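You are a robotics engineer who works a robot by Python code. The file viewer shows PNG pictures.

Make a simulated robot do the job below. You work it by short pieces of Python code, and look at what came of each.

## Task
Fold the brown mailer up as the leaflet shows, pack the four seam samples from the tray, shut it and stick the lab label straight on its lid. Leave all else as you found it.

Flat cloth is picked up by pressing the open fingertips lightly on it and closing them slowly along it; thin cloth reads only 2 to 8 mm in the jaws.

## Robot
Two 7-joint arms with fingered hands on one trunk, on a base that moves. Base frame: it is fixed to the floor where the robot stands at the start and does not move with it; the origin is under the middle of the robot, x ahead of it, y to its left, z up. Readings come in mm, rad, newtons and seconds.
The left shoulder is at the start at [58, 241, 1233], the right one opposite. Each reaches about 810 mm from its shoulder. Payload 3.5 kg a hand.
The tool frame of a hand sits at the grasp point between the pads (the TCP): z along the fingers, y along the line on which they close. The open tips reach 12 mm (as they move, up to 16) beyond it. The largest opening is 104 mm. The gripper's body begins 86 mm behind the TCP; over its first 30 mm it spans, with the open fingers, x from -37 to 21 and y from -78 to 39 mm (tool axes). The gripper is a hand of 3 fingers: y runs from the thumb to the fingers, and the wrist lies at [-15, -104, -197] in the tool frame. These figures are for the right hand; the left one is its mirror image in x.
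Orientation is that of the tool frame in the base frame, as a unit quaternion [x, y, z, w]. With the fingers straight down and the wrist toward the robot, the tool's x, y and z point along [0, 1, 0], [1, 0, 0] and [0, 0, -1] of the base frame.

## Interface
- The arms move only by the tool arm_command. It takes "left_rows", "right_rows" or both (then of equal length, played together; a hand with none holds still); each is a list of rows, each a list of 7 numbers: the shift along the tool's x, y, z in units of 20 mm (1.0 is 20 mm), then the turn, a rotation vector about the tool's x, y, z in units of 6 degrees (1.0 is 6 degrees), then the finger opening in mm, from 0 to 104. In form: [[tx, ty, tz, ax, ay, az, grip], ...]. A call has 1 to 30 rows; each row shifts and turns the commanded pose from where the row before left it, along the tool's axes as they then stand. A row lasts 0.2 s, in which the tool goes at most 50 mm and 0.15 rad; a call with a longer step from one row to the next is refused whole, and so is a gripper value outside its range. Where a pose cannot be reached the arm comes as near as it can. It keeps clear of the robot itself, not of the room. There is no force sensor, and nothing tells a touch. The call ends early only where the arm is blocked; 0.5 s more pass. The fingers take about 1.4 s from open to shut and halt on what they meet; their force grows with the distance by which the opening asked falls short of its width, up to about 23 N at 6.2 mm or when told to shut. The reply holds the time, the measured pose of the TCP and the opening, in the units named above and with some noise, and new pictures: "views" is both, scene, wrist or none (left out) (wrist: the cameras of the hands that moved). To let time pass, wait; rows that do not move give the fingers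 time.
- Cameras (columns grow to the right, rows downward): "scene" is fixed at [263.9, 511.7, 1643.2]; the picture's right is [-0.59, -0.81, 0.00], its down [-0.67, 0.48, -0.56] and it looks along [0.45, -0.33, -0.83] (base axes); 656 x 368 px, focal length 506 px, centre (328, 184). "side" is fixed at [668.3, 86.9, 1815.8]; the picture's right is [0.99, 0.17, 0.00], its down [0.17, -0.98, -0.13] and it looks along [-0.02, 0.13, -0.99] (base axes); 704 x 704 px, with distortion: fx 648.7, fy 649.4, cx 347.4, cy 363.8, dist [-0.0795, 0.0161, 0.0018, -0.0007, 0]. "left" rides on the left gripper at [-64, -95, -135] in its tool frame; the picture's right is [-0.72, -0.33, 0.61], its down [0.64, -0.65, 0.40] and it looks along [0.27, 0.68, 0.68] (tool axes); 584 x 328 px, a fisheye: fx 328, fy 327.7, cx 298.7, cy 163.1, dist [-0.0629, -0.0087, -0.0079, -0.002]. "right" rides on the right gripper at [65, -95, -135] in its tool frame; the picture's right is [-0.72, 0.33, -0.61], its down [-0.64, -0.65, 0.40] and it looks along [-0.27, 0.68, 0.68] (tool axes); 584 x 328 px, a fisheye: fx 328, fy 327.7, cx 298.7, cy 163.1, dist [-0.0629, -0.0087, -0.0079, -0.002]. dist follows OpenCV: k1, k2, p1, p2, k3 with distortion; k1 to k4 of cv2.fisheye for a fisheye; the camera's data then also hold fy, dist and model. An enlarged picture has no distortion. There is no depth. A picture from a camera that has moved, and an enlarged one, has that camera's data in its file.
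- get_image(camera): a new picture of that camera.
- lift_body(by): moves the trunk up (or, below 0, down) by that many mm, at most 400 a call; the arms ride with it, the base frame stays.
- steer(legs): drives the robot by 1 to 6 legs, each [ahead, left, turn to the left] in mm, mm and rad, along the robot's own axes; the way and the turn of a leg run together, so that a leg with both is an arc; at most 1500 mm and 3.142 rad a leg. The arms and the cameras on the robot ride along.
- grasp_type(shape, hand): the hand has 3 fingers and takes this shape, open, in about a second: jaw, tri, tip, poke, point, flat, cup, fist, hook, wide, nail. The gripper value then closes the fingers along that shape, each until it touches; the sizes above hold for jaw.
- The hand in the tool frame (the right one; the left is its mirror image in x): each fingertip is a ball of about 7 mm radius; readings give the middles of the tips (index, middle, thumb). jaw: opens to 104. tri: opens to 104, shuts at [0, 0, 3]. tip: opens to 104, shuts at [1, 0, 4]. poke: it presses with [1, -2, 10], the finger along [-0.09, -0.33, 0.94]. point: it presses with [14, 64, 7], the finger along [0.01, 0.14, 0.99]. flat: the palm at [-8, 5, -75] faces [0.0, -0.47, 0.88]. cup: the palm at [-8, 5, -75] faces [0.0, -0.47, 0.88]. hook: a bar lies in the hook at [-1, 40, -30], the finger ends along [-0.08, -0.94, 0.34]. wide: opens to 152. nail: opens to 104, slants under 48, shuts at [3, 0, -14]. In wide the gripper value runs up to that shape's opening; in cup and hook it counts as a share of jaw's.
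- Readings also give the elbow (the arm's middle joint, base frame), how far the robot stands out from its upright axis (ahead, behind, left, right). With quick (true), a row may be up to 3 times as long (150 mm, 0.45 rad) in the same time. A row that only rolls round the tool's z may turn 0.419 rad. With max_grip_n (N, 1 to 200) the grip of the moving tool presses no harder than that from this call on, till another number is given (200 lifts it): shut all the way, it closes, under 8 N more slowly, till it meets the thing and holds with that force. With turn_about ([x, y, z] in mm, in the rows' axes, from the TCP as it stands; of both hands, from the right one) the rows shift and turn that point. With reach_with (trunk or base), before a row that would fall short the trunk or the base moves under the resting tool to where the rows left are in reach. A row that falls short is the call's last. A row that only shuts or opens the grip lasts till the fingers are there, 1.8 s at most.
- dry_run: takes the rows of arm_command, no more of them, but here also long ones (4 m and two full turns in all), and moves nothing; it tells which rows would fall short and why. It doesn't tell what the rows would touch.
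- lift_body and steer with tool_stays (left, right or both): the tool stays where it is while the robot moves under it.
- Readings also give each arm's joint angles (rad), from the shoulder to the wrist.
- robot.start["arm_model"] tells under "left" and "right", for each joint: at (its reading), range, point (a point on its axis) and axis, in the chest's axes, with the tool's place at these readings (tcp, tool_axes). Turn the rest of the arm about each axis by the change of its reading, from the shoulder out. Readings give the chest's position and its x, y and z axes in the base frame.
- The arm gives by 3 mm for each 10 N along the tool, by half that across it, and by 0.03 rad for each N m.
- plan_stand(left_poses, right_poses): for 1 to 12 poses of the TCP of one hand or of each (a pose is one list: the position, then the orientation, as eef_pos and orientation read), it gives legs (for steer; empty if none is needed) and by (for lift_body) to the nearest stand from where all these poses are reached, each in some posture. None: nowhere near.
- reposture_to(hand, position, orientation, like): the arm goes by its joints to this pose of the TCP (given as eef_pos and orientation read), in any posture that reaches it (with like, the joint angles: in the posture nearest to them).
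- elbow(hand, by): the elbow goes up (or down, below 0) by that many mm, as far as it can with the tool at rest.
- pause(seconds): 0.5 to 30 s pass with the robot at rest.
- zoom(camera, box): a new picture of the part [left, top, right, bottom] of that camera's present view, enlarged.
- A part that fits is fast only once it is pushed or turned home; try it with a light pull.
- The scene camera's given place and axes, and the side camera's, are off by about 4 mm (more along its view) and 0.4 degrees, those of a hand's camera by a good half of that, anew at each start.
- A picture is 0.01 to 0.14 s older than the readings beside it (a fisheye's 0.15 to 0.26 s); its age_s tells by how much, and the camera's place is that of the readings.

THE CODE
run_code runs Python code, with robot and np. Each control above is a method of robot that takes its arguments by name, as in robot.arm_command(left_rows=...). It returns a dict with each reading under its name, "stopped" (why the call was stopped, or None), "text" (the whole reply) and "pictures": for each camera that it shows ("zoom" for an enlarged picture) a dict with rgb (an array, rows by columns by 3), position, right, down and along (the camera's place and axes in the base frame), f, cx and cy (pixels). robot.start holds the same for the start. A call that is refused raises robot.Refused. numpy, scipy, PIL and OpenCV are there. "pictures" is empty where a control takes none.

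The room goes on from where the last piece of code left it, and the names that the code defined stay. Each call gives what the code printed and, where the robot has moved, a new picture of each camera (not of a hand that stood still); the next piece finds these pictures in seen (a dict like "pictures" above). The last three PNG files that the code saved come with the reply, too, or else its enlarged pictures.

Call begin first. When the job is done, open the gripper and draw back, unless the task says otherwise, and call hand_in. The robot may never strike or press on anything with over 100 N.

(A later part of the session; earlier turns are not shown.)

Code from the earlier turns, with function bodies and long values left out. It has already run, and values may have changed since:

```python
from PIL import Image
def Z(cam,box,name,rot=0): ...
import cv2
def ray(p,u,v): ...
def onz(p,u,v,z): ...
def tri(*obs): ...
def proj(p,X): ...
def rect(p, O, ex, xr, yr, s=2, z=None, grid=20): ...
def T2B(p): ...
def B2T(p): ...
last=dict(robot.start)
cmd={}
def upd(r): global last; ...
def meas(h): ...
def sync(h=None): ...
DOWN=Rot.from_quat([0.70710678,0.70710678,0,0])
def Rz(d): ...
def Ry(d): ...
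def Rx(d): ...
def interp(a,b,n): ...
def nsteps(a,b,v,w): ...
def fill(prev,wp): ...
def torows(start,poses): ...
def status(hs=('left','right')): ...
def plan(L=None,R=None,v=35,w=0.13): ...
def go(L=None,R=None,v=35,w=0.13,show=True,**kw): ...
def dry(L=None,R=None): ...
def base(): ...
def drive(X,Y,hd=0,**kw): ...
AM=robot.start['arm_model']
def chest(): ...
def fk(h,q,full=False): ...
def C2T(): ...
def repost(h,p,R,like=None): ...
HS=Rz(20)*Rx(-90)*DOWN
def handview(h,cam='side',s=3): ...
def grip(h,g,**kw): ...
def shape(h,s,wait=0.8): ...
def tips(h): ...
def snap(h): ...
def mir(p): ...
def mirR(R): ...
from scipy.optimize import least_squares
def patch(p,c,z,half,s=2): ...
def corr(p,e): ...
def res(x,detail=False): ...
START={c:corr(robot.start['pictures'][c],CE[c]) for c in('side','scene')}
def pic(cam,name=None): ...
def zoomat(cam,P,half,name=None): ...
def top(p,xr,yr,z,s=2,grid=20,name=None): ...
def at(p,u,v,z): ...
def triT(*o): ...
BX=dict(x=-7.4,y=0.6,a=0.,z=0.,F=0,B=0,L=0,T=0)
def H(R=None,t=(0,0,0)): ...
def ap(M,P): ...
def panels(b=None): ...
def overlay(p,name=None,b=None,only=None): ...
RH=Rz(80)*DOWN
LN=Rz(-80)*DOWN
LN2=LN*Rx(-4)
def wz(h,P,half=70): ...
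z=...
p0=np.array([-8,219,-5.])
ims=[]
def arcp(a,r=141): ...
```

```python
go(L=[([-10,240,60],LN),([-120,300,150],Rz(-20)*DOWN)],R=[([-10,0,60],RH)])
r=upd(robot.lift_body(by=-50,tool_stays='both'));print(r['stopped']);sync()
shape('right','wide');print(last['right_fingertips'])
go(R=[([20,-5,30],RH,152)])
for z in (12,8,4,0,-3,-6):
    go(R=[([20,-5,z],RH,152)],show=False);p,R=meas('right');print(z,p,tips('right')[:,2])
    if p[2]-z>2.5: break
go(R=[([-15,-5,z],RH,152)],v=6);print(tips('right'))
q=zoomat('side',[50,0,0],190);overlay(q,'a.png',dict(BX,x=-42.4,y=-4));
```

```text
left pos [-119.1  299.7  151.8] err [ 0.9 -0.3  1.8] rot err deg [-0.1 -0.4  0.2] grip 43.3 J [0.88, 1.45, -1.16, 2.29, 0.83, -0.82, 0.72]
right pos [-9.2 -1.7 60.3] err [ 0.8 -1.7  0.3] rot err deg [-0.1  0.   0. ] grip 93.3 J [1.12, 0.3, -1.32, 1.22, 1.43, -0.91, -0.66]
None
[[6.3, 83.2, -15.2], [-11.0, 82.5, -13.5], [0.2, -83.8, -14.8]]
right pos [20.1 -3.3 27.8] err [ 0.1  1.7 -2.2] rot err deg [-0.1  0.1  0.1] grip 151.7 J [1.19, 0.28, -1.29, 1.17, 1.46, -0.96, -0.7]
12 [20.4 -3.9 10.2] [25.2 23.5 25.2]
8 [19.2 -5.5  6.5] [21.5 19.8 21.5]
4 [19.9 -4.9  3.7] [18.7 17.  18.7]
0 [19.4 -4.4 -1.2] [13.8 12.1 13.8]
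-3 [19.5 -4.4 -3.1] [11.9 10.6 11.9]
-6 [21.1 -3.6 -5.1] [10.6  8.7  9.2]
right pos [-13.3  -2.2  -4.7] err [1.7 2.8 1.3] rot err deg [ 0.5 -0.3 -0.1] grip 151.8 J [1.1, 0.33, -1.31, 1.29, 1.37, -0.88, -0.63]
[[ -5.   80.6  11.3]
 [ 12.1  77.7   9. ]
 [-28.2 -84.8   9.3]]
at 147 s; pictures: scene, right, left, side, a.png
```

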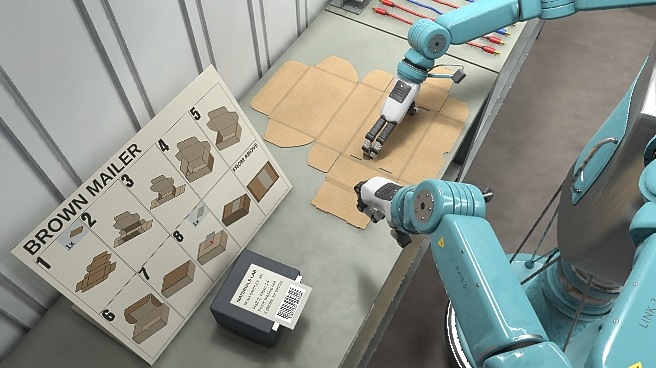

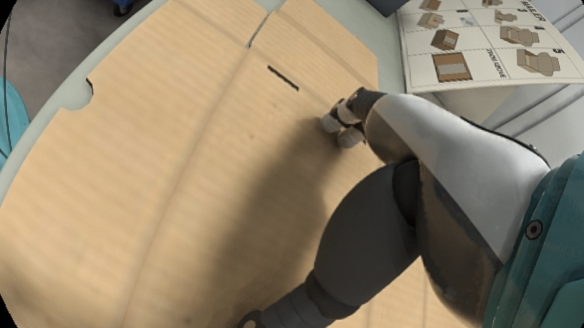

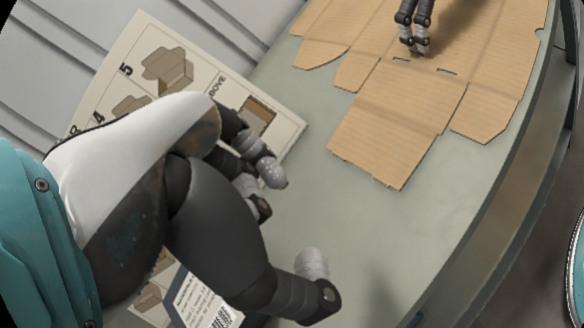

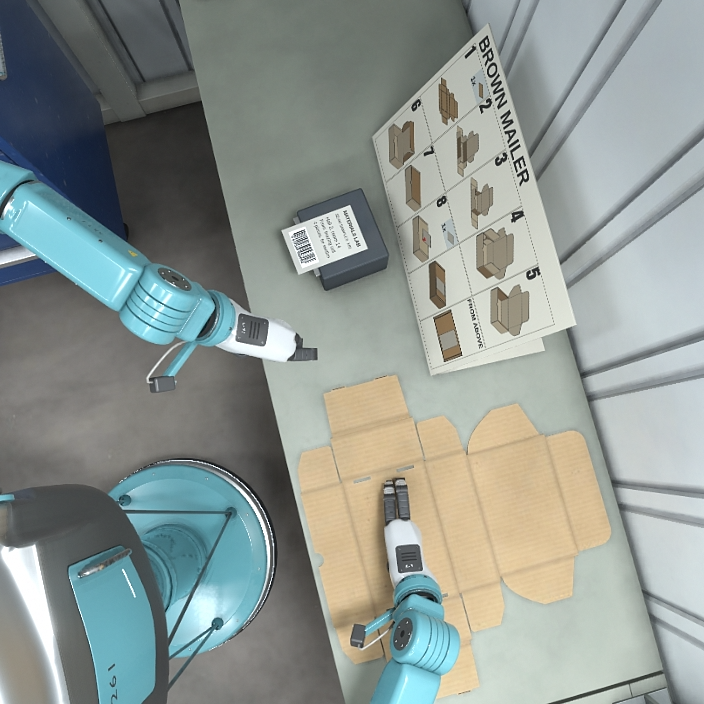

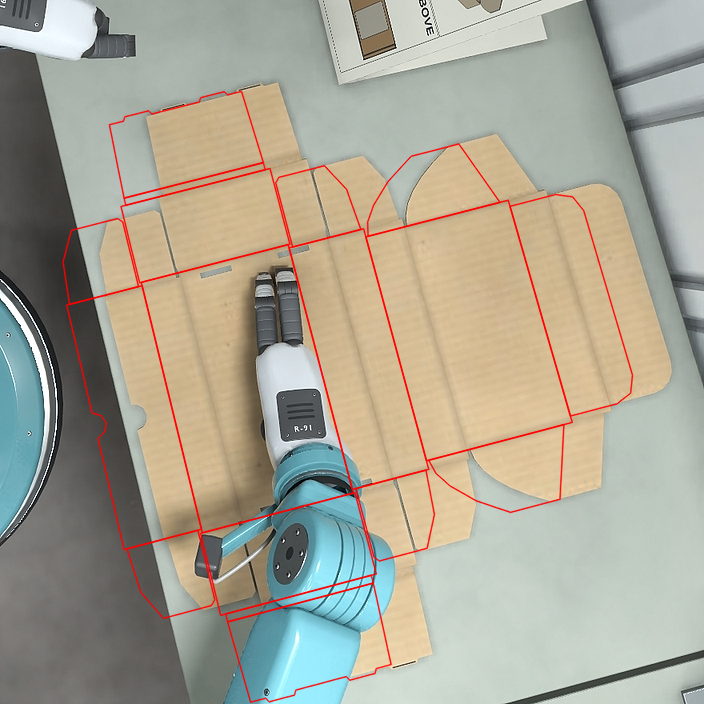

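```python
go(R=[([-15,-5,80],RH)],show=False)
shape('right','nail')
NI=DOWN*Rx(4)
go(L=[([-20,240,100],NI,45),([37,208,40],NI,45)],R=[([-20,-160,100],Rz(30)*NI,45),([37,-216,40],NI,45)])
print(last['left_fingertips'],last['right_fingertips'])
go(L=[([37,208,-6],NI)],R=[([37,-216,-6],NI)],v=8);print(tips('left'),tips('right'))
go(L=[([-14,208,-6],NI)],R=[([-14,-216,-6],NI)],v=4);print(tips('left'),tips('right'))
q=zoomat('side',[20,0,0],190);overlay(q,'a.png',dict(BX,x=-47.4,y=-4));
```

```text
left pos [ 35.6 207.6  39.5] err [-1.4 -0.4 -0.5] rot err deg [0.  0.4 0.1] grip 43.3 J [1.06, 0.73, -1.18, 1.7, 0.63, -1.2, 0.97]
right pos [  38.  -215.4   39.1] err [ 1.   0.6 -0.9] rot err deg [-0.1  0.2 -0.2] grip 44.5 J [1.07, 0.75, -1.2, 1.7, 0.63, -1.18, 0.98]
[[-1.6, 29.5, -13.8], [9.0, -3.2, -47.2], [-0.5, -29.7, -15.3]] [[1.2, 29.9, -13.5], [-9.6, -4.0, -46.7], [0.6, -30.3, -15.3]]
left pos [ 37.4 208.   -5.3] err [ 0.4 -0.   0.7] rot err deg [-0.2  0.1  0.2] grip 43.6 J [1.0, 0.7, -1.23, 1.6, 0.56, -1.09, 0.99]
right pos [  37.2 -216.1   -3.9] err [ 0.2 -0.1  2.1] rot err deg [-0.1 -0.1 -0.2] grip 44.5 J [1.0, 0.71, -1.22, 1.6, 0.56, -1.09, 0.99]
[[ 67.8 206.5   6.4]
 [ 37.6 217.1  42. ]
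 [  8.9 207.4  12.1]] [[  68.4 -215.9    8.5]
 [  36.3 -225.6   43. ]
 [   8.  -215.3   13.4]]
left pos [-13.9 206.4  -5.4] err [ 0.1 -1.6  0.6] rot err deg [-0.1 -0.2  0. ] grip 44.6 J [0.92, 0.79, -1.22, 1.82, 0.48, -1.16, 1.1]
right pos [ -12.2 -215.7   -5.1] err [1.8 0.3 0.9] rot err deg [-0.2 -0.4 -0.2] grip 44.0 J [0.93, 0.81, -1.24, 1.83, 0.48, -1.14, 1.11]
[[ 16.9 205.4   6.9]
 [-14.  215.5  41.9]
 [-42.5 205.9  11.8]] [[  18.3 -214.6    6.3]
 [ -13.3 -225.1   41.8]
 [ -41.4 -214.9   12.1]]
at 157 s; pictures: scene, right, left, side, a.png
```

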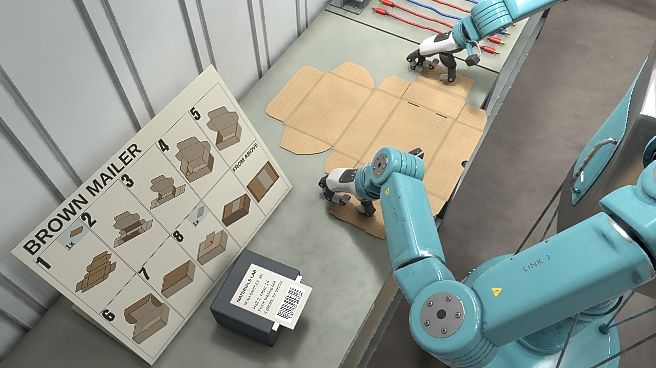

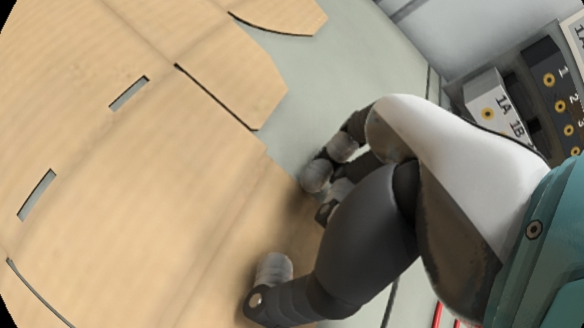

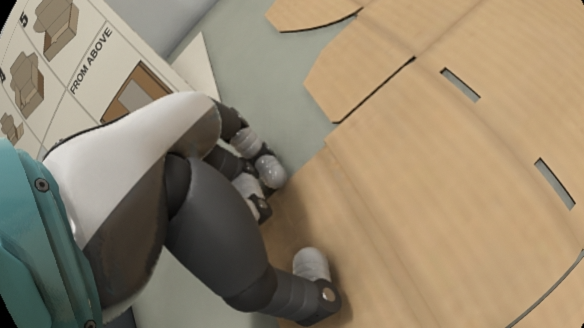

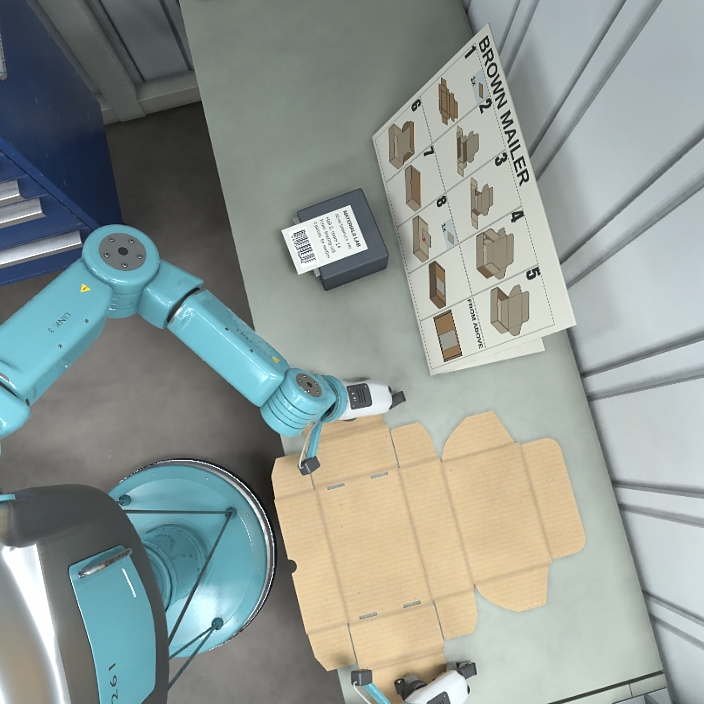

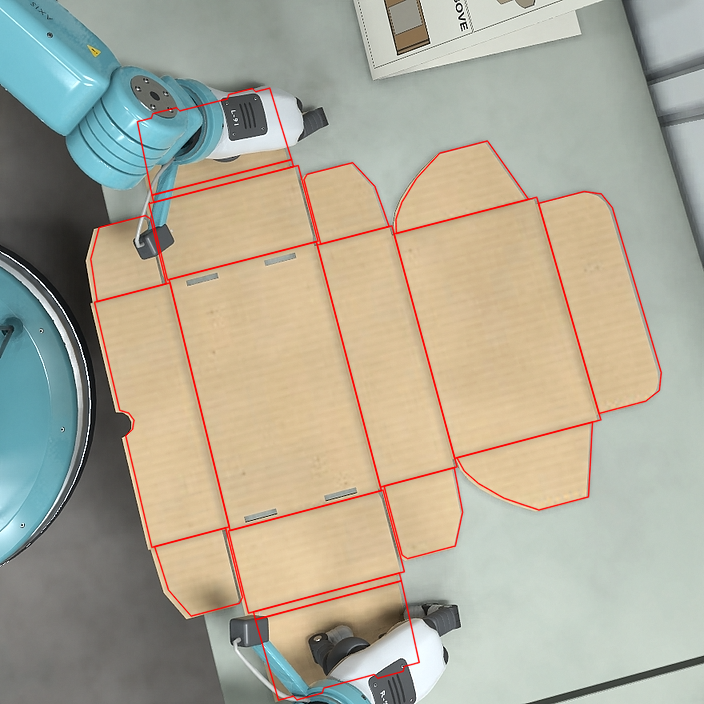

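```python
BX.update(x=-49.3,y=-4.2)
go(L=[([-6,208,-4],NI),([-6,208,60],NI)],R=[([-6,-216,-4],NI),([-6,-216,60],NI)],v=15,show=False)
go(L=[([-20,120,320],HS)],R=[([-40,-220,120],Rz(30)*DOWN)])
ims=[]
for s,gs in (('poke',[None]),('point',[None]),('tip',[104,40,0]),('fist',[None])):
    shape('left',s,1.5)
    for g in gs:
        if g is not None: grip('left',g);upd(robot.pause(seconds=0.7))
        print(s,g,last['left_fingertips'],last['left_grip_width']);ims.append(handview('left'))
Image.fromarray(np.vstack([np.hstack(ims[:3]),np.hstack(ims[3:])])).resize((1520,765)).save('a.png')
```

```text
left pos [-20.3 120.6 320.8] err [-0.3  0.6  0.8] rot err deg [0.  0.  0.3] grip 44.3 J [0.38, 0.8, -0.38, 2.33, 0.36, -0.53, 2.1]
right pos [ -40.6 -219.3  119.3] err [-0.6  0.7 -0.7] rot err deg [ 0.1 -0.1  0.1] grip 44.0 J [1.11, 1.09, -1.16, 2.1, 0.97, -1.0, 0.51]
poke None [[-1.8, 1.0, 3.2], [9.4, -3.4, -46.4], [-6.2, -3.2, -40.8]] 0.0
point None [[-13.2, 59.3, 3.1], [10.3, -6.9, -57.0], [-17.8, 30.9, -26.7]] 0.0
tip 104 [[-0.3, 57.0, 3.4], [9.0, -3.1, -46.0], [-0.3, -59.4, 2.6]] 96.2
tip 40 [[0.3, 26.1, 3.8], [9.0, -3.1, -46.0], [-0.6, -28.2, 3.1]] 39.2
tip 0 [[-2.2, 2.6, 2.5], [8.9, -3.8, -56.2], [2.7, -5.4, 1.4]] 0.0
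fist None [[-6.1, -4.9, -58.1], [9.6, -6.8, -57.2], [-20.4, 17.9, -20.0]] 0.0
at 183 s; pictures: scene, right, left, side, a.png
```

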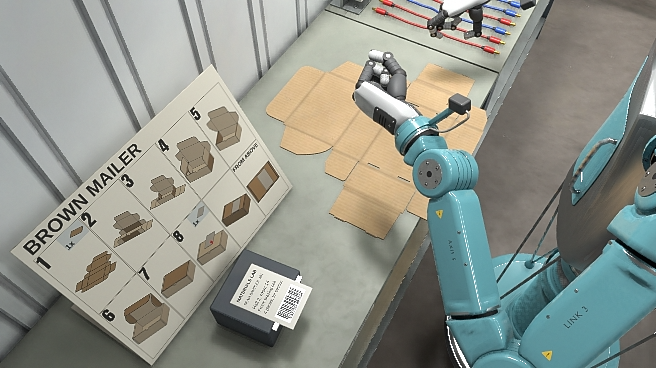

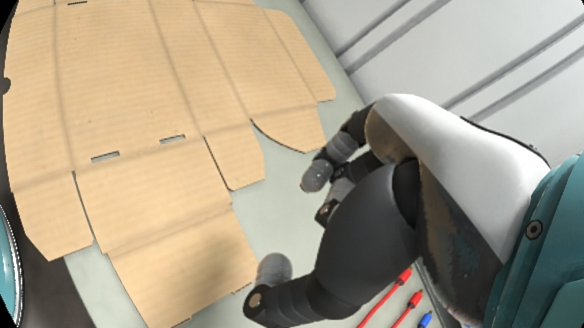

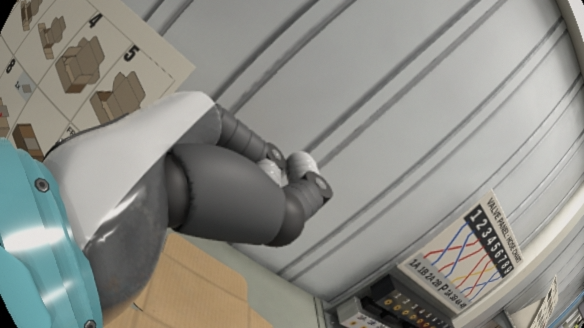

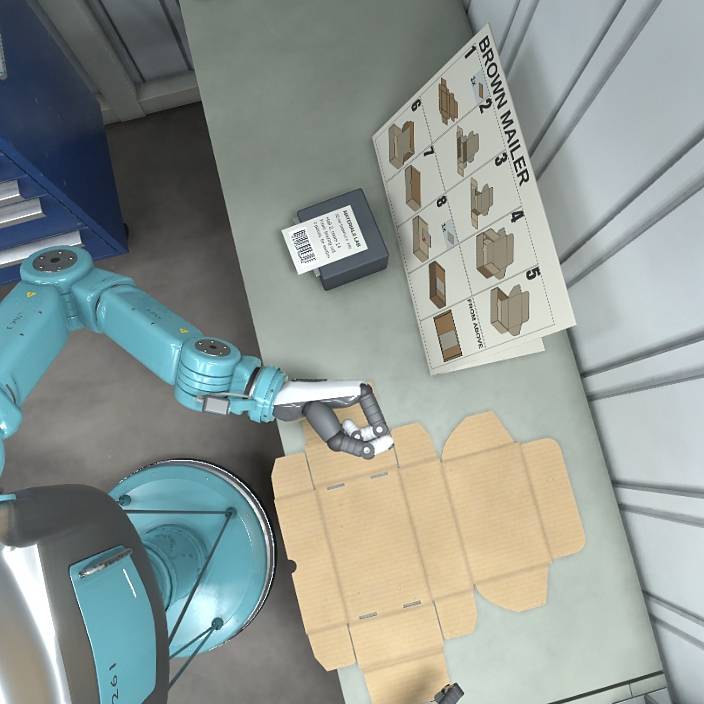

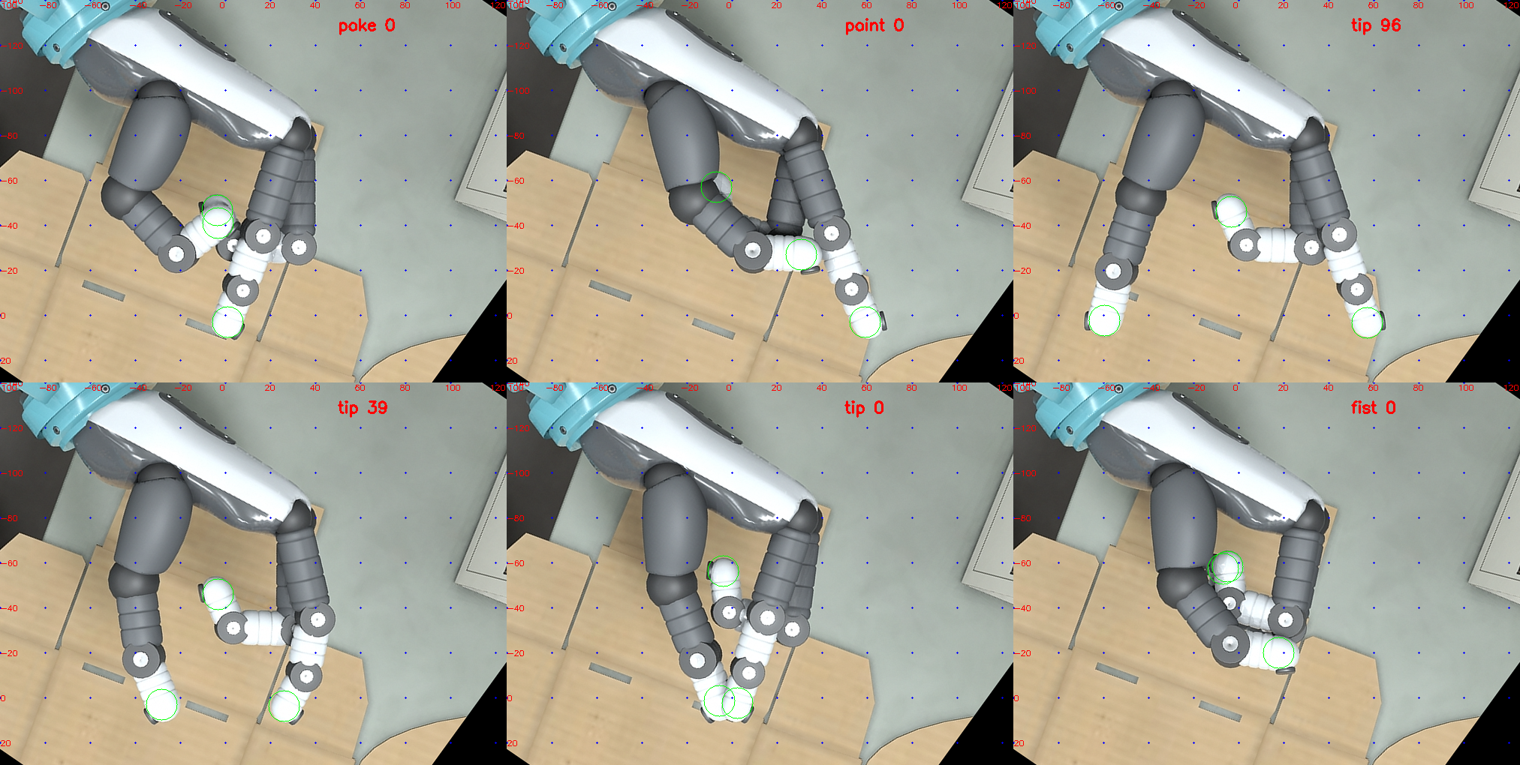

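```python
CURL=[(32,-30),(3,-31),(-3,-46)]
HT={'jaw':{0:([(23,-33.5),(14,-9),(6,4)],[(34,-29),(20,-5),(5,4)],[(-25,-48),(-14.5,-16),(-6,3)]),
           25:([(37.5,-33.5),(30,-9),(20,4)],[(47,-32),(36,-5),(19.5,4.5)],[(-36,-50),(-29.5,-16),(-20,3)]),
           60:([(46.5,-35.5),(45,-10),(37,4)],[(58,-36),(52,-8),(38,4)],[(-42,-52),(-44,-17),(-38,3.5)]),
           104:([(46,-35.5),(55,-11),(58.5,3)],[(64,-41),(66,-12),(59,4)],[(-42,-52),(-54,-19),(-59.5,2)])},
    'tip':{0:([(16,-36),(8,-11),(3,2.5)],CURL,[(-27,-50),(-15,-17),(-5.5,2)]),
           40:([(41,-35),(36,-10),(26.5,4)],CURL,[(-40,-52),(-38,-17),(-28,3)]),
           104:([(45,-36),(53,-12),(57.5,3.4)],CURL,[(-44,-53),(-55,-20),(-59.5,2.6)])},
    'nail':{0:([(40,-33.5),(23,-14.5),(4,-13.7)],CURL,[(-40,-52),(-29,-20),(-7,-14)]),
           45:([(58.5,-42),(47.5,-19),(30,-13.8)],CURL,[(-43,-52),(-51,-22),(-28,-15)]),
           104:([(45,-36),(53,-12),(57.5,3.4)],CURL,[(-44,-53),(-55,-20),(-59.5,2.6)])},
    'poke':{0:([(17,-35),(8,-11),(1,3.2)],CURL,[(-44,-53),(-22,-27),(-3,-41)])},
    'point':{0:([(44,-36),(53,-12),(60,3)],[(24,-34),(-3,-40),(-7,-57)],[(-17,-52),(9,-29),(33,-27)])},
    'wide':{152:([(66,-52),(80,-30),(83,-15)],[(77,-57),(86,-30),(83,-13.5)],[(-46,-54),(-70,-28),(-84,-15)])},
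    'flat':{0:([(66,-49),(85,-31),(95,-22)],[(72,-50),(92,-28),(102,-14)],[(-2,-70),(35,-55),(54,-47)])}}
TX={'jaw':(6,-11,0),'tip':(1,-9,0),'nail':(1.5,-9,0.6),'poke':(2,-9,6),'point':(13.5,-10,18),'wide':(6,-11,0),'flat':(11,-11,45)}
def handsph(h,sh,g):
    T=HT[sh];ks=sorted(T);A=np.array([T[k] for k in ks],float)
    J=A[0] if len(ks)==1 else np.stack([np.interp(g,ks,A.reshape(len(ks),-1)[:,i]) for i in range(18)]).reshape(3,3,2)
    S=[];N=[]
    def cap(a,b,ra,rb,n):
        k=max(2,int(np.linalg.norm(np.subtract(b,a))/5)+1)
        for t in np.linspace(0,1,k): S.append([*(np.array(a)*(1-t)+np.array(b)*t),ra*(1-t)+rb*t]);N.append(n)
    for f,(n,b,rs) in enumerate((('I',(9,33,-80),(8.5,8,7.3,7)),('M',(-10,33,-81),(8.5,8,7.3,7)),('T',(8,-28,-95),(14,11,8.5,7.3)))):
        pts=[np.array(b,float)]+[np.array([b[0]+(TX[sh][f]-b[0])*w,*J[f][i]]) for i,w in enumerate((.5,.8,1))]
        for i in range(3): cap(pts[i],pts[i+1],rs[i],rs[i+1],n+str(i+1))
    for x in(-12,8): cap((x,-45,-118),(x,24,-87),18,13,'palm')
    cap((-15,-66,-145),(-15,-104,-197),34,45,'wrist');cap((20,-80,-145),(65,-98,-138),10,10,'cam');cap((65,-95,-135),(68,-103,-143),20,20,'cam')
    S=np.array(S)
    if h=='left':S[:,0]*=-1
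    return S,np.array(N)
def polyd(P,poly):
    Q=np.array(poly,float);A=Q;B=np.roll(Q,-1,0);p=P[:,None,:2]
    t=np.clip(((p-A)*(B-A)).sum(-1)/((B-A)**2).sum(-1),0,1)
    d=np.linalg.norm(p-(A+t[...,None]*(B-A)),axis=-1).min(1)
    c=((A[:,1]>p[...,1])!=(B[:,1]>p[...,1]))&(p[...,0]<(B[:,0]-A[:,0])*(p[...,1]-A[:,1])/(B[:,1]-A[:,1]+1e-9)+A[:,0])
    d[c.sum(1)%2==1]=0
    return np.hypot(d,P[:,2])
def world(h,sh,pose):
    S,N=handsph(h,sh,pose[2]);return pose[0]+pose[1].apply(S[:,:3]),S[:,3],N
def clear(h,sh,pose,b=None,other=None,thr=5):
    P,r,N=world(h,sh,pose);out=[]
    for k,(M,poly) in panels(b).items():
        d=polyd(ap(np.linalg.inv(M),P),poly)-r-0.8;i=d.argmin()
        if d[i]<thr: out.append('%s-%s %.1f'%(k,N[i],d[i]))
    d=np.hypot(np.maximum(-152-P[:,0],0),np.maximum(P[:,2],0))-r;i=d.argmin()
    if d[i]<thr: out.append('table-%s %.1f'%(N[i],d[i]))
    d=345-P[:,0]-r;i=d.argmin()
    if d[i]<thr+10: out.append('wall-%s %.1f'%(N[i],d[i]))
    if 'LEAF' in globals():
        d=polyd(ap(np.linalg.inv(LEAF[0]),P),LEAF[1])-r;i=d.argmin()
        if d[i]<thr+10: out.append('leaflet-%s %.1f'%(N[i],d[i]))
    if other:
        P2,r2,N2=world('left' if h=='right' else 'right',*other)
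        D=np.linalg.norm(P[:,None]-P2[None],axis=-1)-r[:,None]-r2[None];i,j=np.unravel_index(D.argmin(),D.shape)
        if D[i,j]<thr+10: out.append('hands %s-%s %.1f'%(N[i],N2[j],D[i,j]))
    return '; '.join(out)
def tp(h,sh,f=0,g=0):
    S,N=handsph(h,sh,g);return S[N==('I3','M3','T3')[f]][-1,:3]
def by(P,R,t,g=None): return (np.array(P,float)-R.apply(t),R,g)
def ik(h,pose,q0=None):
    c,Rc=C2T();P=Rc.inv().apply(pose[0]-c);M=(Rc.inv()*pose[1]).as_matrix()
    q0=np.array(last[h+'_joint angles'] if q0 is None else q0);lo,hi=np.array(AM[h]['range']).T
    def f(q):
        p,m=fk(h,q);return np.r_[p-P,200*cv2.Rodrigues(m@M.T)[0].ravel(),2*(q-q0)]
    s=least_squares(f,np.clip(q0,lo+.03,hi-.03),bounds=(lo+.02,hi-.02));return s.x,np.linalg.norm(s.fun[:6])
# leaflet corners from both cameras
lc=[triT((START['side'],*a),(START['scene'],*b)) for a,b in (((430,375),(291,186)),((576,324),(213,65)),((488,24),(11,252)),((373,136),(152,366)))]
print(lc)
c=[x[0] for x in lc];u=(c[3]-c[0]);u/=np.linalg.norm(u);v=c[1]-c[0];v-=u*(u@v);v/=np.linalg.norm(v)
M=np.eye(4);M[:3,:3]=np.c_[u,v,np.cross(u,v)];M[:3,3]=c[0];LEAF=(M,[tuple(ap(np.linalg.inv(M),x)[:2]) for x in c])
def onpanel(k,u,v,n,b=None): return ap(panels(b)[k][0],[u,v,n])
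hold=(np.array([-12,-8,11.]),Rz(85)*DOWN,104.)
RP=Rz(-25)*Ry(-42)*DOWN;t=tp('left','point');q=None
for a in (0,20,45,70,90,110,130):
    b=dict(BX,F=a);ps=by(onpanel('F',58 if a<30 else 52,-35,-12 if a<30 else -8.5,b),RP,t,0)
    q,e=ik('left',ps,q);print(a,ps[0],clear('left','point',ps,b,('jaw',hold)),'|',clear('right','jaw',hold,b),np.round(q,1),round(e,1))
```

```text
[(array([104.5, 231. ,   9.9]), np.float64(1.3)), (array([253.2, 224.4, 266.5]), np.float64(2.5)), (array([266. , 642.9, 266.7]), np.float64(0.0)), (array([117.4, 649.9,   5.5]), np.float64(1.4))]
0 [-210.5   62.7  -49.1] F-I2 -1.6 | base-M3 -1.6; table-M3 -0.0 [ 0.   0.7 -1.3  1.9 -1.5 -0.8  1.9] 0.1
20 [-211.1   62.7  -28.6] F-I3 3.0 | base-M3 -1.6; table-M3 -0.0 [ 0.   0.7 -1.3  2.  -1.5 -0.8  1.8] 0.0
45 [-195.3   62.7   -6.4] F-I3 0.7 | base-M3 -1.6; table-M3 -0.0 [ 0.1  0.7 -1.2  2.1 -1.4 -0.8  1.7] 0.0
70 [-178.3   62.7    8.8] F-I3 0.7 | base-M3 -1.6; table-M3 -0.0 [ 0.1  0.7 -1.2  2.1 -1.3 -0.8  1.6] 0.0
90 [-161.    62.7   14.9] F-I3 0.7 | base-M3 -1.6; table-M3 -0.0 [ 0.1  0.7 -1.2  2.1 -1.2 -0.8  1.6] 0.0
110 [-142.7   62.7   14.7] F-I3 0.7 | base-M3 -1.6; table-M3 -0.0 [ 0.2  0.7 -1.2  2.1 -1.2 -0.8  1.6] 0.0
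130 [-125.6   62.7    8.2] F-I3 0.7 | base-M3 -1.6; table-M3 -0.0 [ 0.2  0.7 -1.2  2.  -1.1 -0.7  1.6] 0.0
at 183 s; pictures: none, as the robot has not moved
```

```python
shape('left','point');shape('right','jaw')
RP=Rz(-35)*Ry(-40)*DOWN;tL=tp('left','point')
def fw(a,r=52,n=-8.5,v=-35): return by(onpanel('F',r,v,n,dict(BX,F=a)),RP,tL,104)
go(R=[([-12,-8,100],hold[1],104),([-12,-8,25],hold[1])])
go(R=[hold],v=6)
Lw=[by([-200,60,120],RP,tL),by([-205,35,-20],RP,tL),fw(0,58,-16)]
r=dry(L=Lw+[fw(45),fw(90),fw(130)])
if 'fall short' not in r['text']:
    go(L=Lw)
    go(L=[fw(10,57,-11),fw(20,55,-10),fw(30),fw(45),fw(60)],v=8)
    q=zoomat('side',[-80,0,0],130);overlay(q,'a.png',dict(BX,F=60))
```

```text
right pos [-11.7  -7.8  24.2] err [ 0.3  0.2 -0.8] rot err deg [ 0.1 -0.1 -0. ] grip 100.8 J [1.17, 0.35, -1.32, 1.31, 1.47, -0.95, -0.7]
right pos [-10.7  -5.   13.1] err [1.3 3.  2.1] rot err deg [ 0.8 -0.6 -0. ] grip 102.0 J [1.15, 0.34, -1.32, 1.29, 1.47, -0.93, -0.74]
left hand would fall short: row 1 (row 1: joint 4 at its end (1 is at the shoulder); short by 135.0 mm and 0.681 rad; another posture of the arm reaches the last pose; with reach_with the robot looks for a place from which the rows are in reach)
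left fingertips at the last pose, as now bent (base frame): [[677.0, -35.0, 831.0], [593.0, 6.0, 830.0], [635.0, -31.0, 831.0]]
at 191 s; pictures: scene, right, left, side
```

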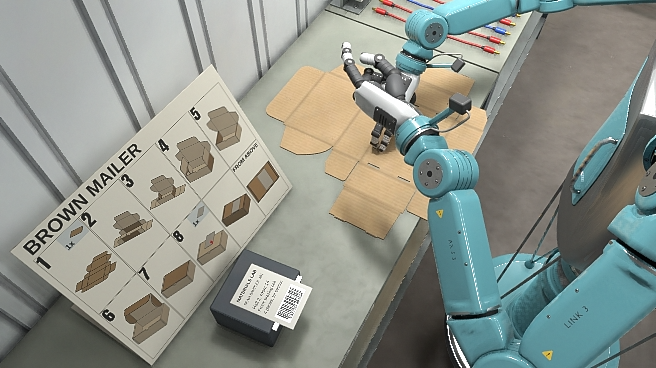

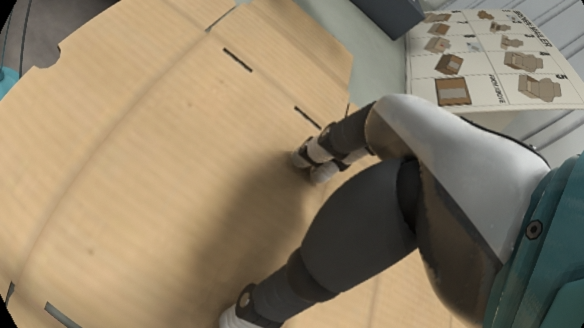

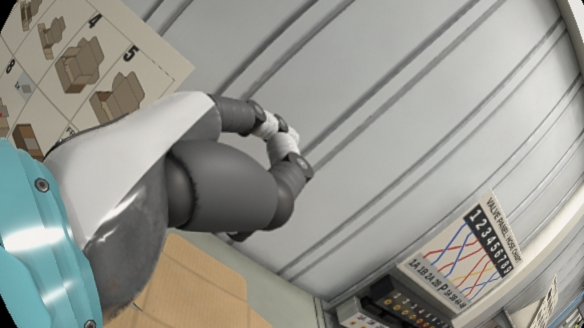

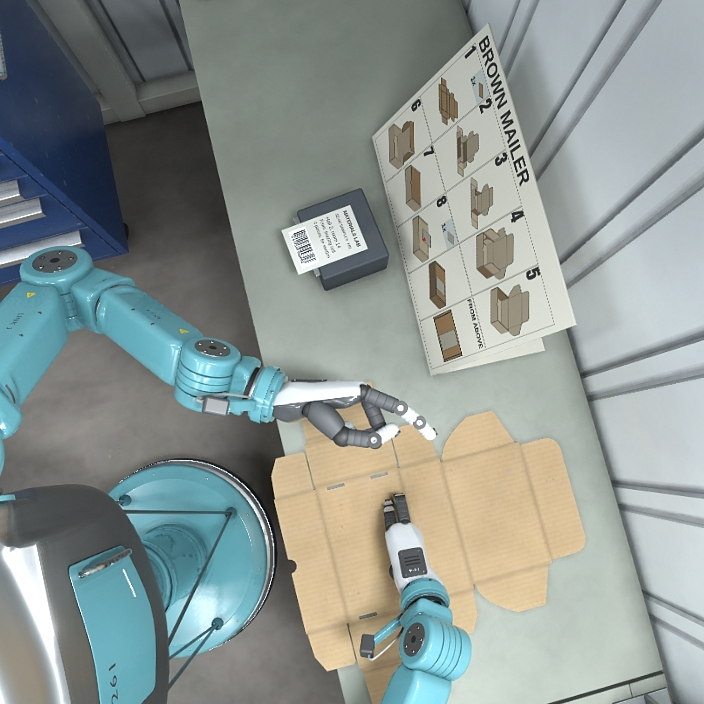

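```python
upd(robot.pause(seconds=1));print(last['left_fingertips'],last['left_grip_width'])
grip('left',104);upd(robot.pause(seconds=1));print(last['left_fingertips'],last['left_grip_width'])
a=handview('left')
grip('left',0);upd(robot.pause(seconds=1));print(last['left_fingertips'],last['left_grip_width'])
Image.fromarray(np.hstack([a,handview('left')])).save('a.png')
```

```text
[[-13.2, 63.3, 0.0], [9.1, -7.5, -57.0], [-17.8, 30.9, -27.2]] 95.9
[[-13.2, 63.3, 0.0], [9.1, -7.5, -57.0], [-17.8, 30.9, -27.2]] 95.9
[[-13.2, 63.3, 0.0], [9.1, -7.5, -57.0], [-17.8, 30.9, -27.2]] 95.9
at 200 s; pictures: scene, side, a.png
```

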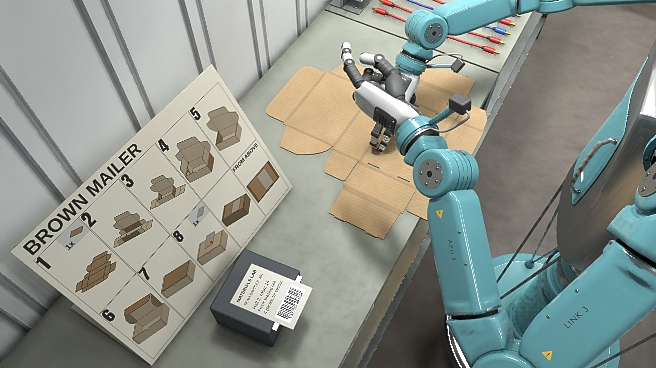

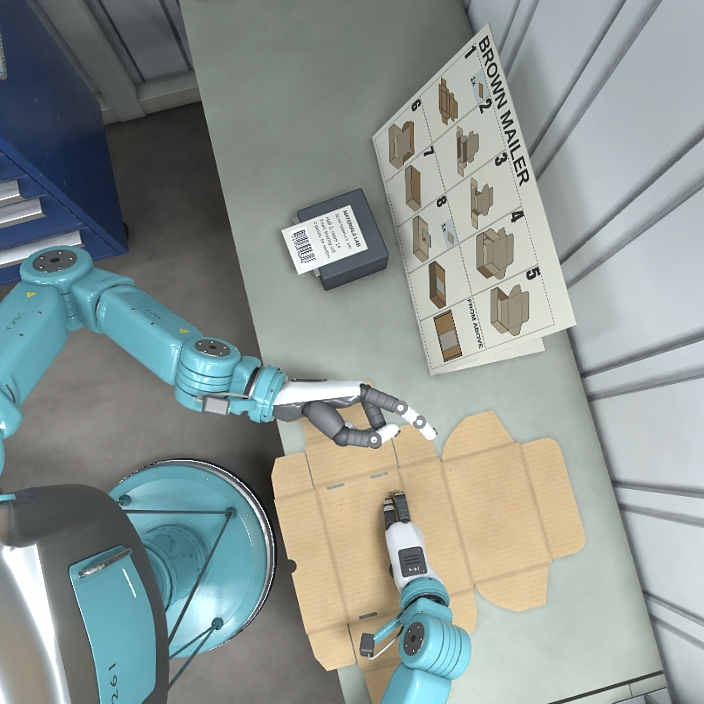

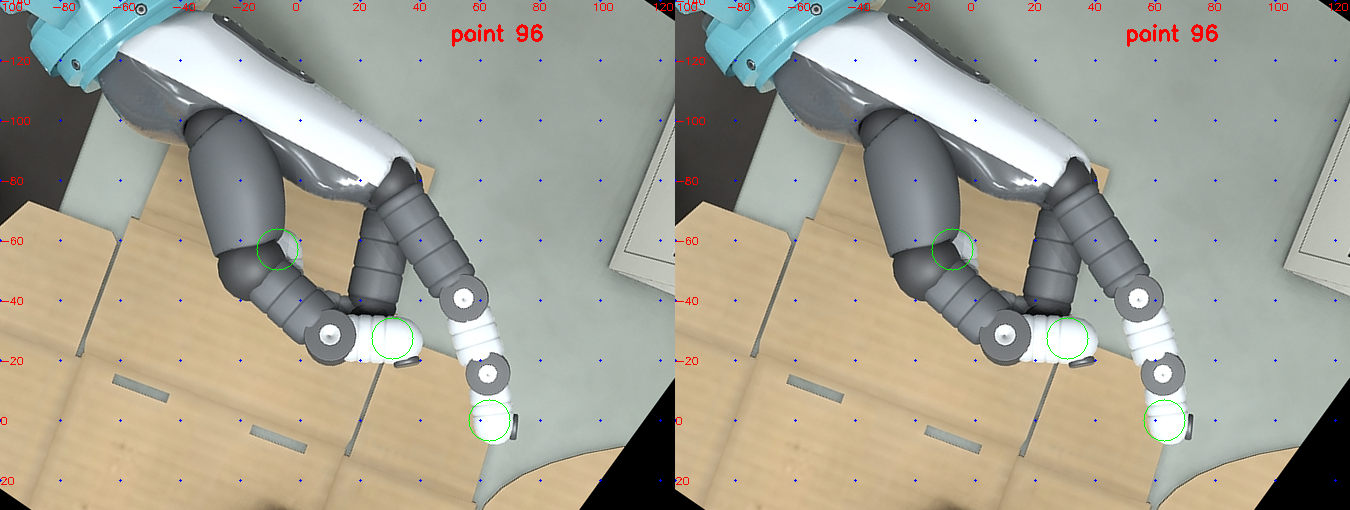

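```python
HT['point'][0]=([(54,-41),(62,-16),(63.3,0)],HT['point'][0][1],HT['point'][0][2])
def reach(L=None,R=None,verbose=True):
    W={h:x for h,x in (('left',L),('right',R)) if x is not None}
    n=max(len(x) for x in W.values());args={}
    for h in W:
        cur=cmd[h];ps=[]
        for i in range(n):
            if i<len(W[h]): cur=fill(cur,W[h][i])
            ps.append(cur)
        if len(ps)>30: ps=[ps[int(i)] for i in np.linspace(0,len(ps)-1,30)]
        args[h+'_rows']=torows(cmd[h],ps)
    t=robot.dry_run(**args)['text']
    ok='fall short' not in t
    if not ok and verbose: print('\n'.join(l for l in t.split('\n') if 'fingertips' not in l))
    return ok
class Halt(Exception): pass
def mv(L=None,R=None,**kw):
    if not reach(L,R): raise Halt('not in reach')
    if not go(L=L,R=R,**kw): raise Halt('stopped')
tL=np.array(last['left_fingertips'][0])
Lw=[([-40,230,130],Rz(-20)*Ry(-10)*DOWN),([-190,190,40],RP),by([-210,100,0],RP,tL),by([-205,35,-20],RP,tL),fw(0,58,-16)]
if reach(L=Lw+[fw(45),fw(90),fw(130)]):
    mv(L=Lw)
    mv(L=[fw(10,57,-11),fw(20,55,-10),fw(30),fw(45),fw(60)],v=8)
    q=zoomat('side',[-80,0,0],130);overlay(q,'a.png',dict(BX,F=60))
```

```text
left pos [-208.9   66.9  -54. ] err [-2.7 -2.5  1.9] rot err deg [-0.1  0.2 -0.2] grip 95.9 J [0.02, 0.74, -1.14, 1.9, -1.6, -0.56, 1.96]
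left pos [-184.9   68.3    1. ] err [-3.4 -1.1  0.1] rot err deg [ 0.  -0.2 -0.3] grip 0.1 J [0.05, 0.8, -1.07, 2.1, -1.25, -0.52, 1.64]
at 208 s; pictures: scene, right, left, side, a.png
```

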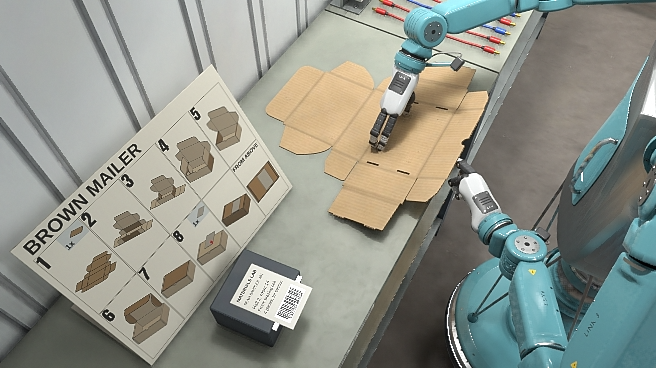

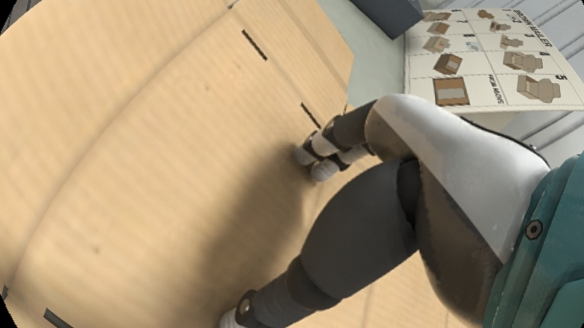

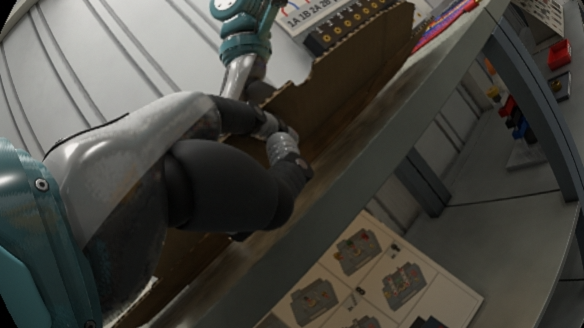

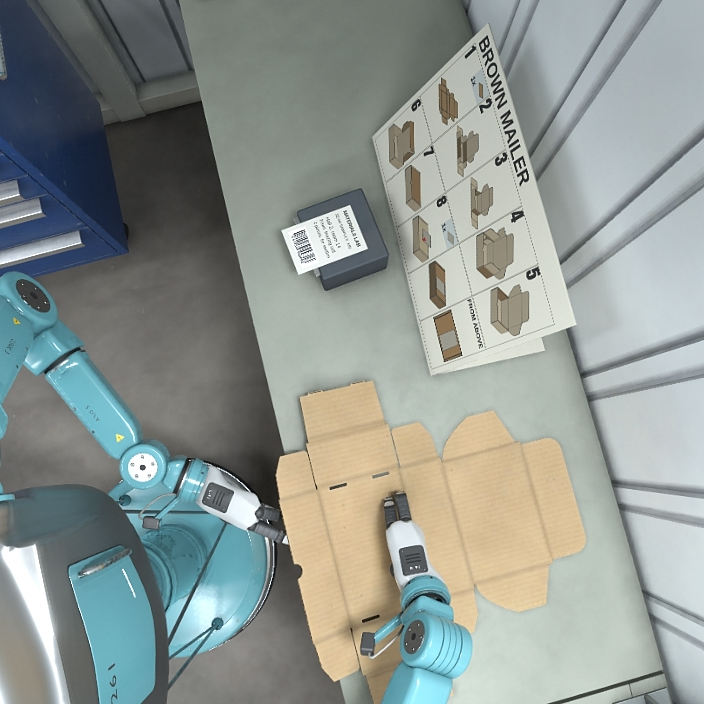

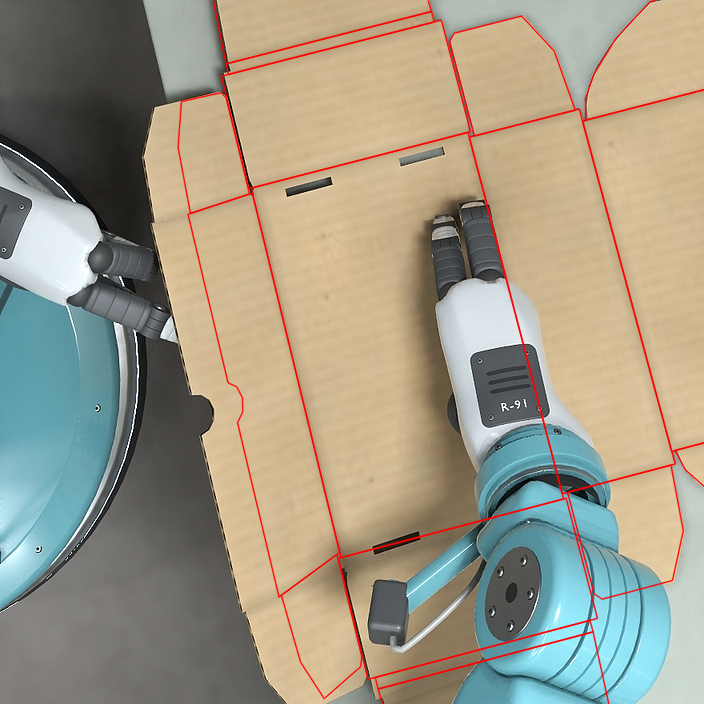

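```python
mv(L=[fw(45),fw(30),fw(20,55,-10),fw(10,57,-11),fw(0,58,-18)],v=10)
hold=(np.array([-84,-8,9.]),Rz(88)*DOWN,104.)
mv(R=[([-12,-8,30],hold[1]),([-84,-8,30],hold[1])]);mv(R=[hold],v=6)
q=zoomat('side',[-80,0,0],130);overlay(q,'b.png',dict(BX,F=0))
mv(L=[fw(10,57,-11),fw(20,55,-10),fw(30),fw(45),fw(60)],v=8);status(['right'])
q=zoomat('side',[-80,0,0],130);overlay(q,'a.png',dict(BX,F=60));
```

```text
left pos [-208.5   69.6  -57.1] err [-2.3  0.2  0.8] rot err deg [-0.1  0.1 -0.1] grip 0.1 J [0.0, 0.73, -1.12, 1.89, -1.62, -0.55, 1.98]
right pos [-83.7  -6.3  29.8] err [ 0.3  1.7 -0.2] rot err deg [ 0.1 -0.1 -0.3] grip 94.9 J [1.13, 0.48, -1.38, 1.66, 1.34, -0.93, -0.48]
right pos [-84.1  -5.7  12.5] err [-0.1  2.3  3.5] rot err deg [ 1.  -0.2 -0.1] grip 94.0 J [1.1, 0.47, -1.38, 1.62, 1.34, -0.89, -0.54]
left pos [-185.    68.2    0. ] err [-3.5 -1.2 -0.9] rot err deg [ 0.2  0.2 -0.4] grip 0.3 J [0.05, 0.81, -1.07, 2.11, -1.23, -0.52, 1.63]
right pos [-82.   -6.3  12.8] err [2.  1.7 3.8] rot err deg [ 1.1 -0.4 -0.7] grip 95.6 J [1.1, 0.47, -1.38, 1.62, 1.34, -0.89, -0.53]
at 221 s; pictures: scene, right, left, side, b.png, a.png
```

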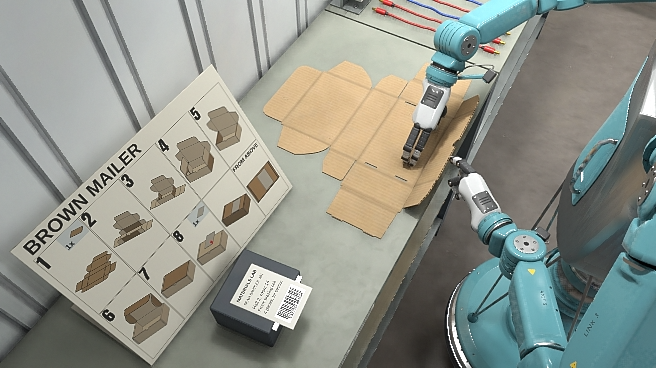

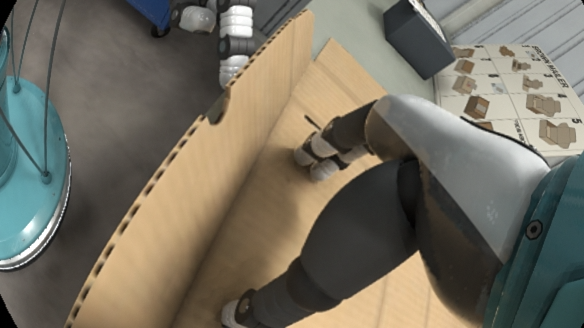

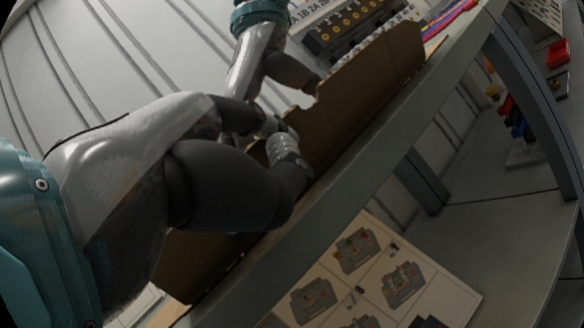

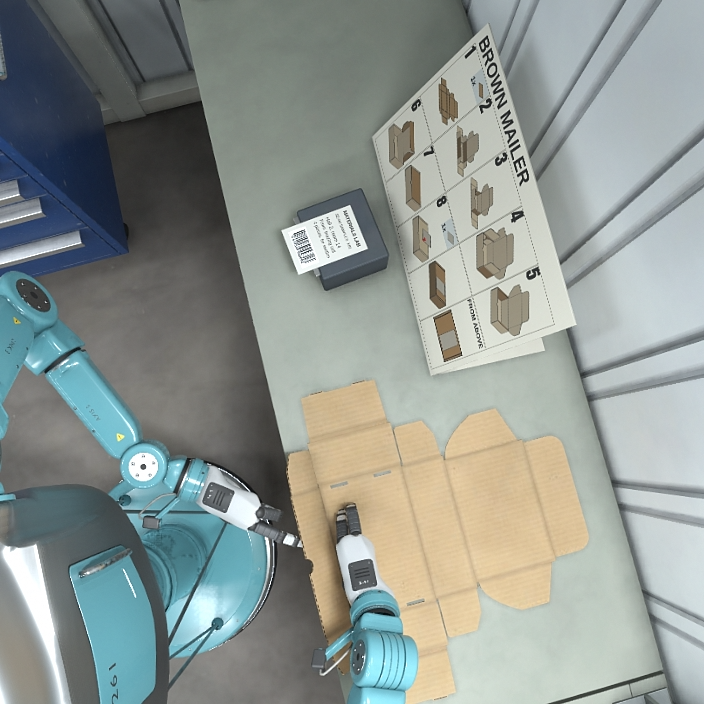

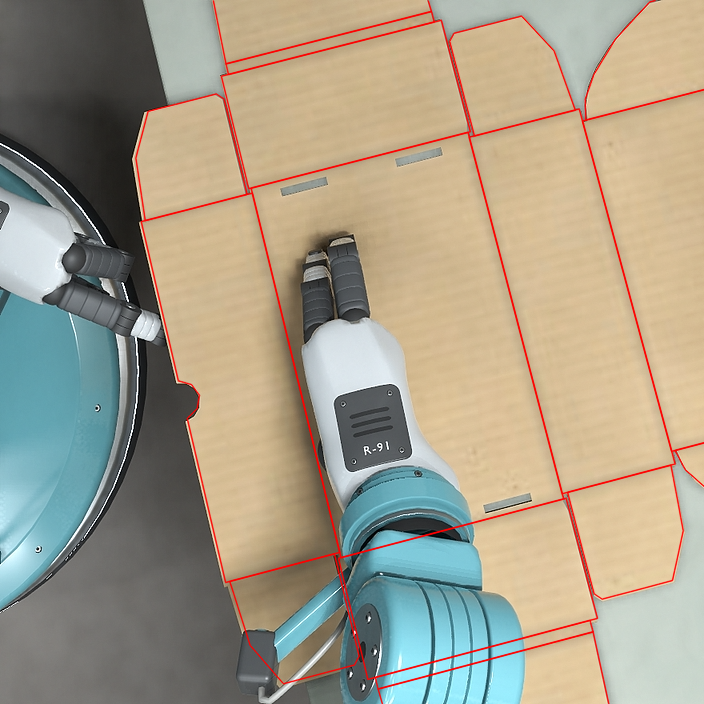

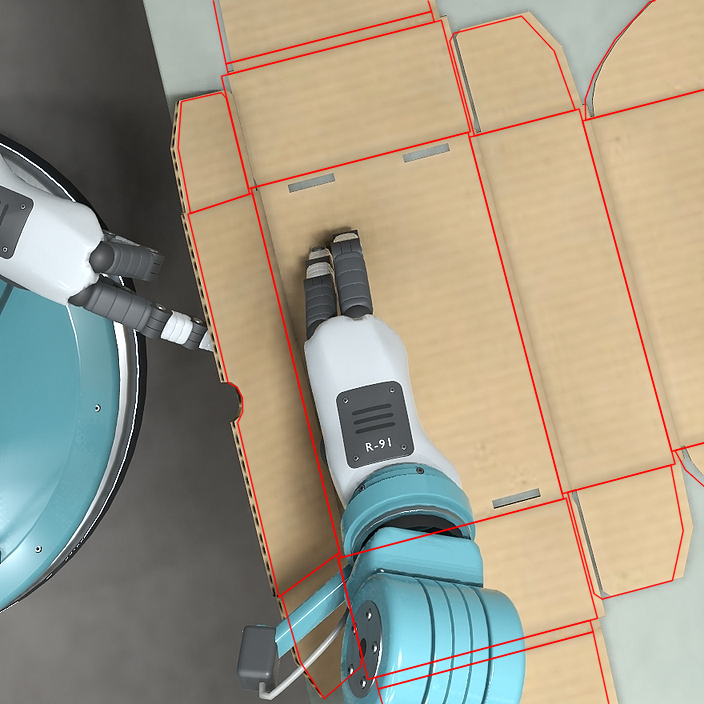

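```python
mv(R=[([-82,-8,4],None)],v=4);print(tips('right'))
BX.update(x=-45,y=-3)
mv(L=[fw(70,54),fw(80,56),fw(92,56)],v=6);status(['right'])
q=zoomat('side',[-80,0,0],130);overlay(q,'a.png',dict(BX,F=90));
mv(L=[fw(70,56),fw(45,56),fw(20,56,-10),fw(10,62,-14)],v=10)
q=zoomat('side',[-80,0,0],130);overlay(q,'b.png',dict(BX,F=45));
```

```text
right pos [-81.   -4.7  12.1] err [1.  3.3 8.1] rot err deg [ 1.7 -0.4 -0.2] grip 95.5 J [1.09, 0.47, -1.38, 1.61, 1.35, -0.88, -0.55]
[[-84.1  54.2  12.3]
 [-68.9  53.   10. ]
 [-84.1 -64.3   8.9]]
left pos [-154.1   70.2   19.5] err [-3.7 -0.4  3.1] rot err deg [-0.   0.  -0.3] grip 0.0 J [0.14, 0.81, -1.06, 2.13, -1.05, -0.51, 1.53]
right pos [-79.8  -4.9  11.2] err [2.2 3.1 7.2] rot err deg [ 1.3 -0.5 -0.3] grip 91.6 J [1.1, 0.47, -1.38, 1.61, 1.34, -0.89, -0.55]
left pos [-208.8   70.7  -42.2] err [-1.4  0.1  0.7] rot err deg [-0.1  0.2 -0.1] grip 95.9 J [-0.03, 0.76, -1.08, 1.96, -1.56, -0.53, 1.9]
at 233 s; pictures: scene, left, side, a.png, b.png
```

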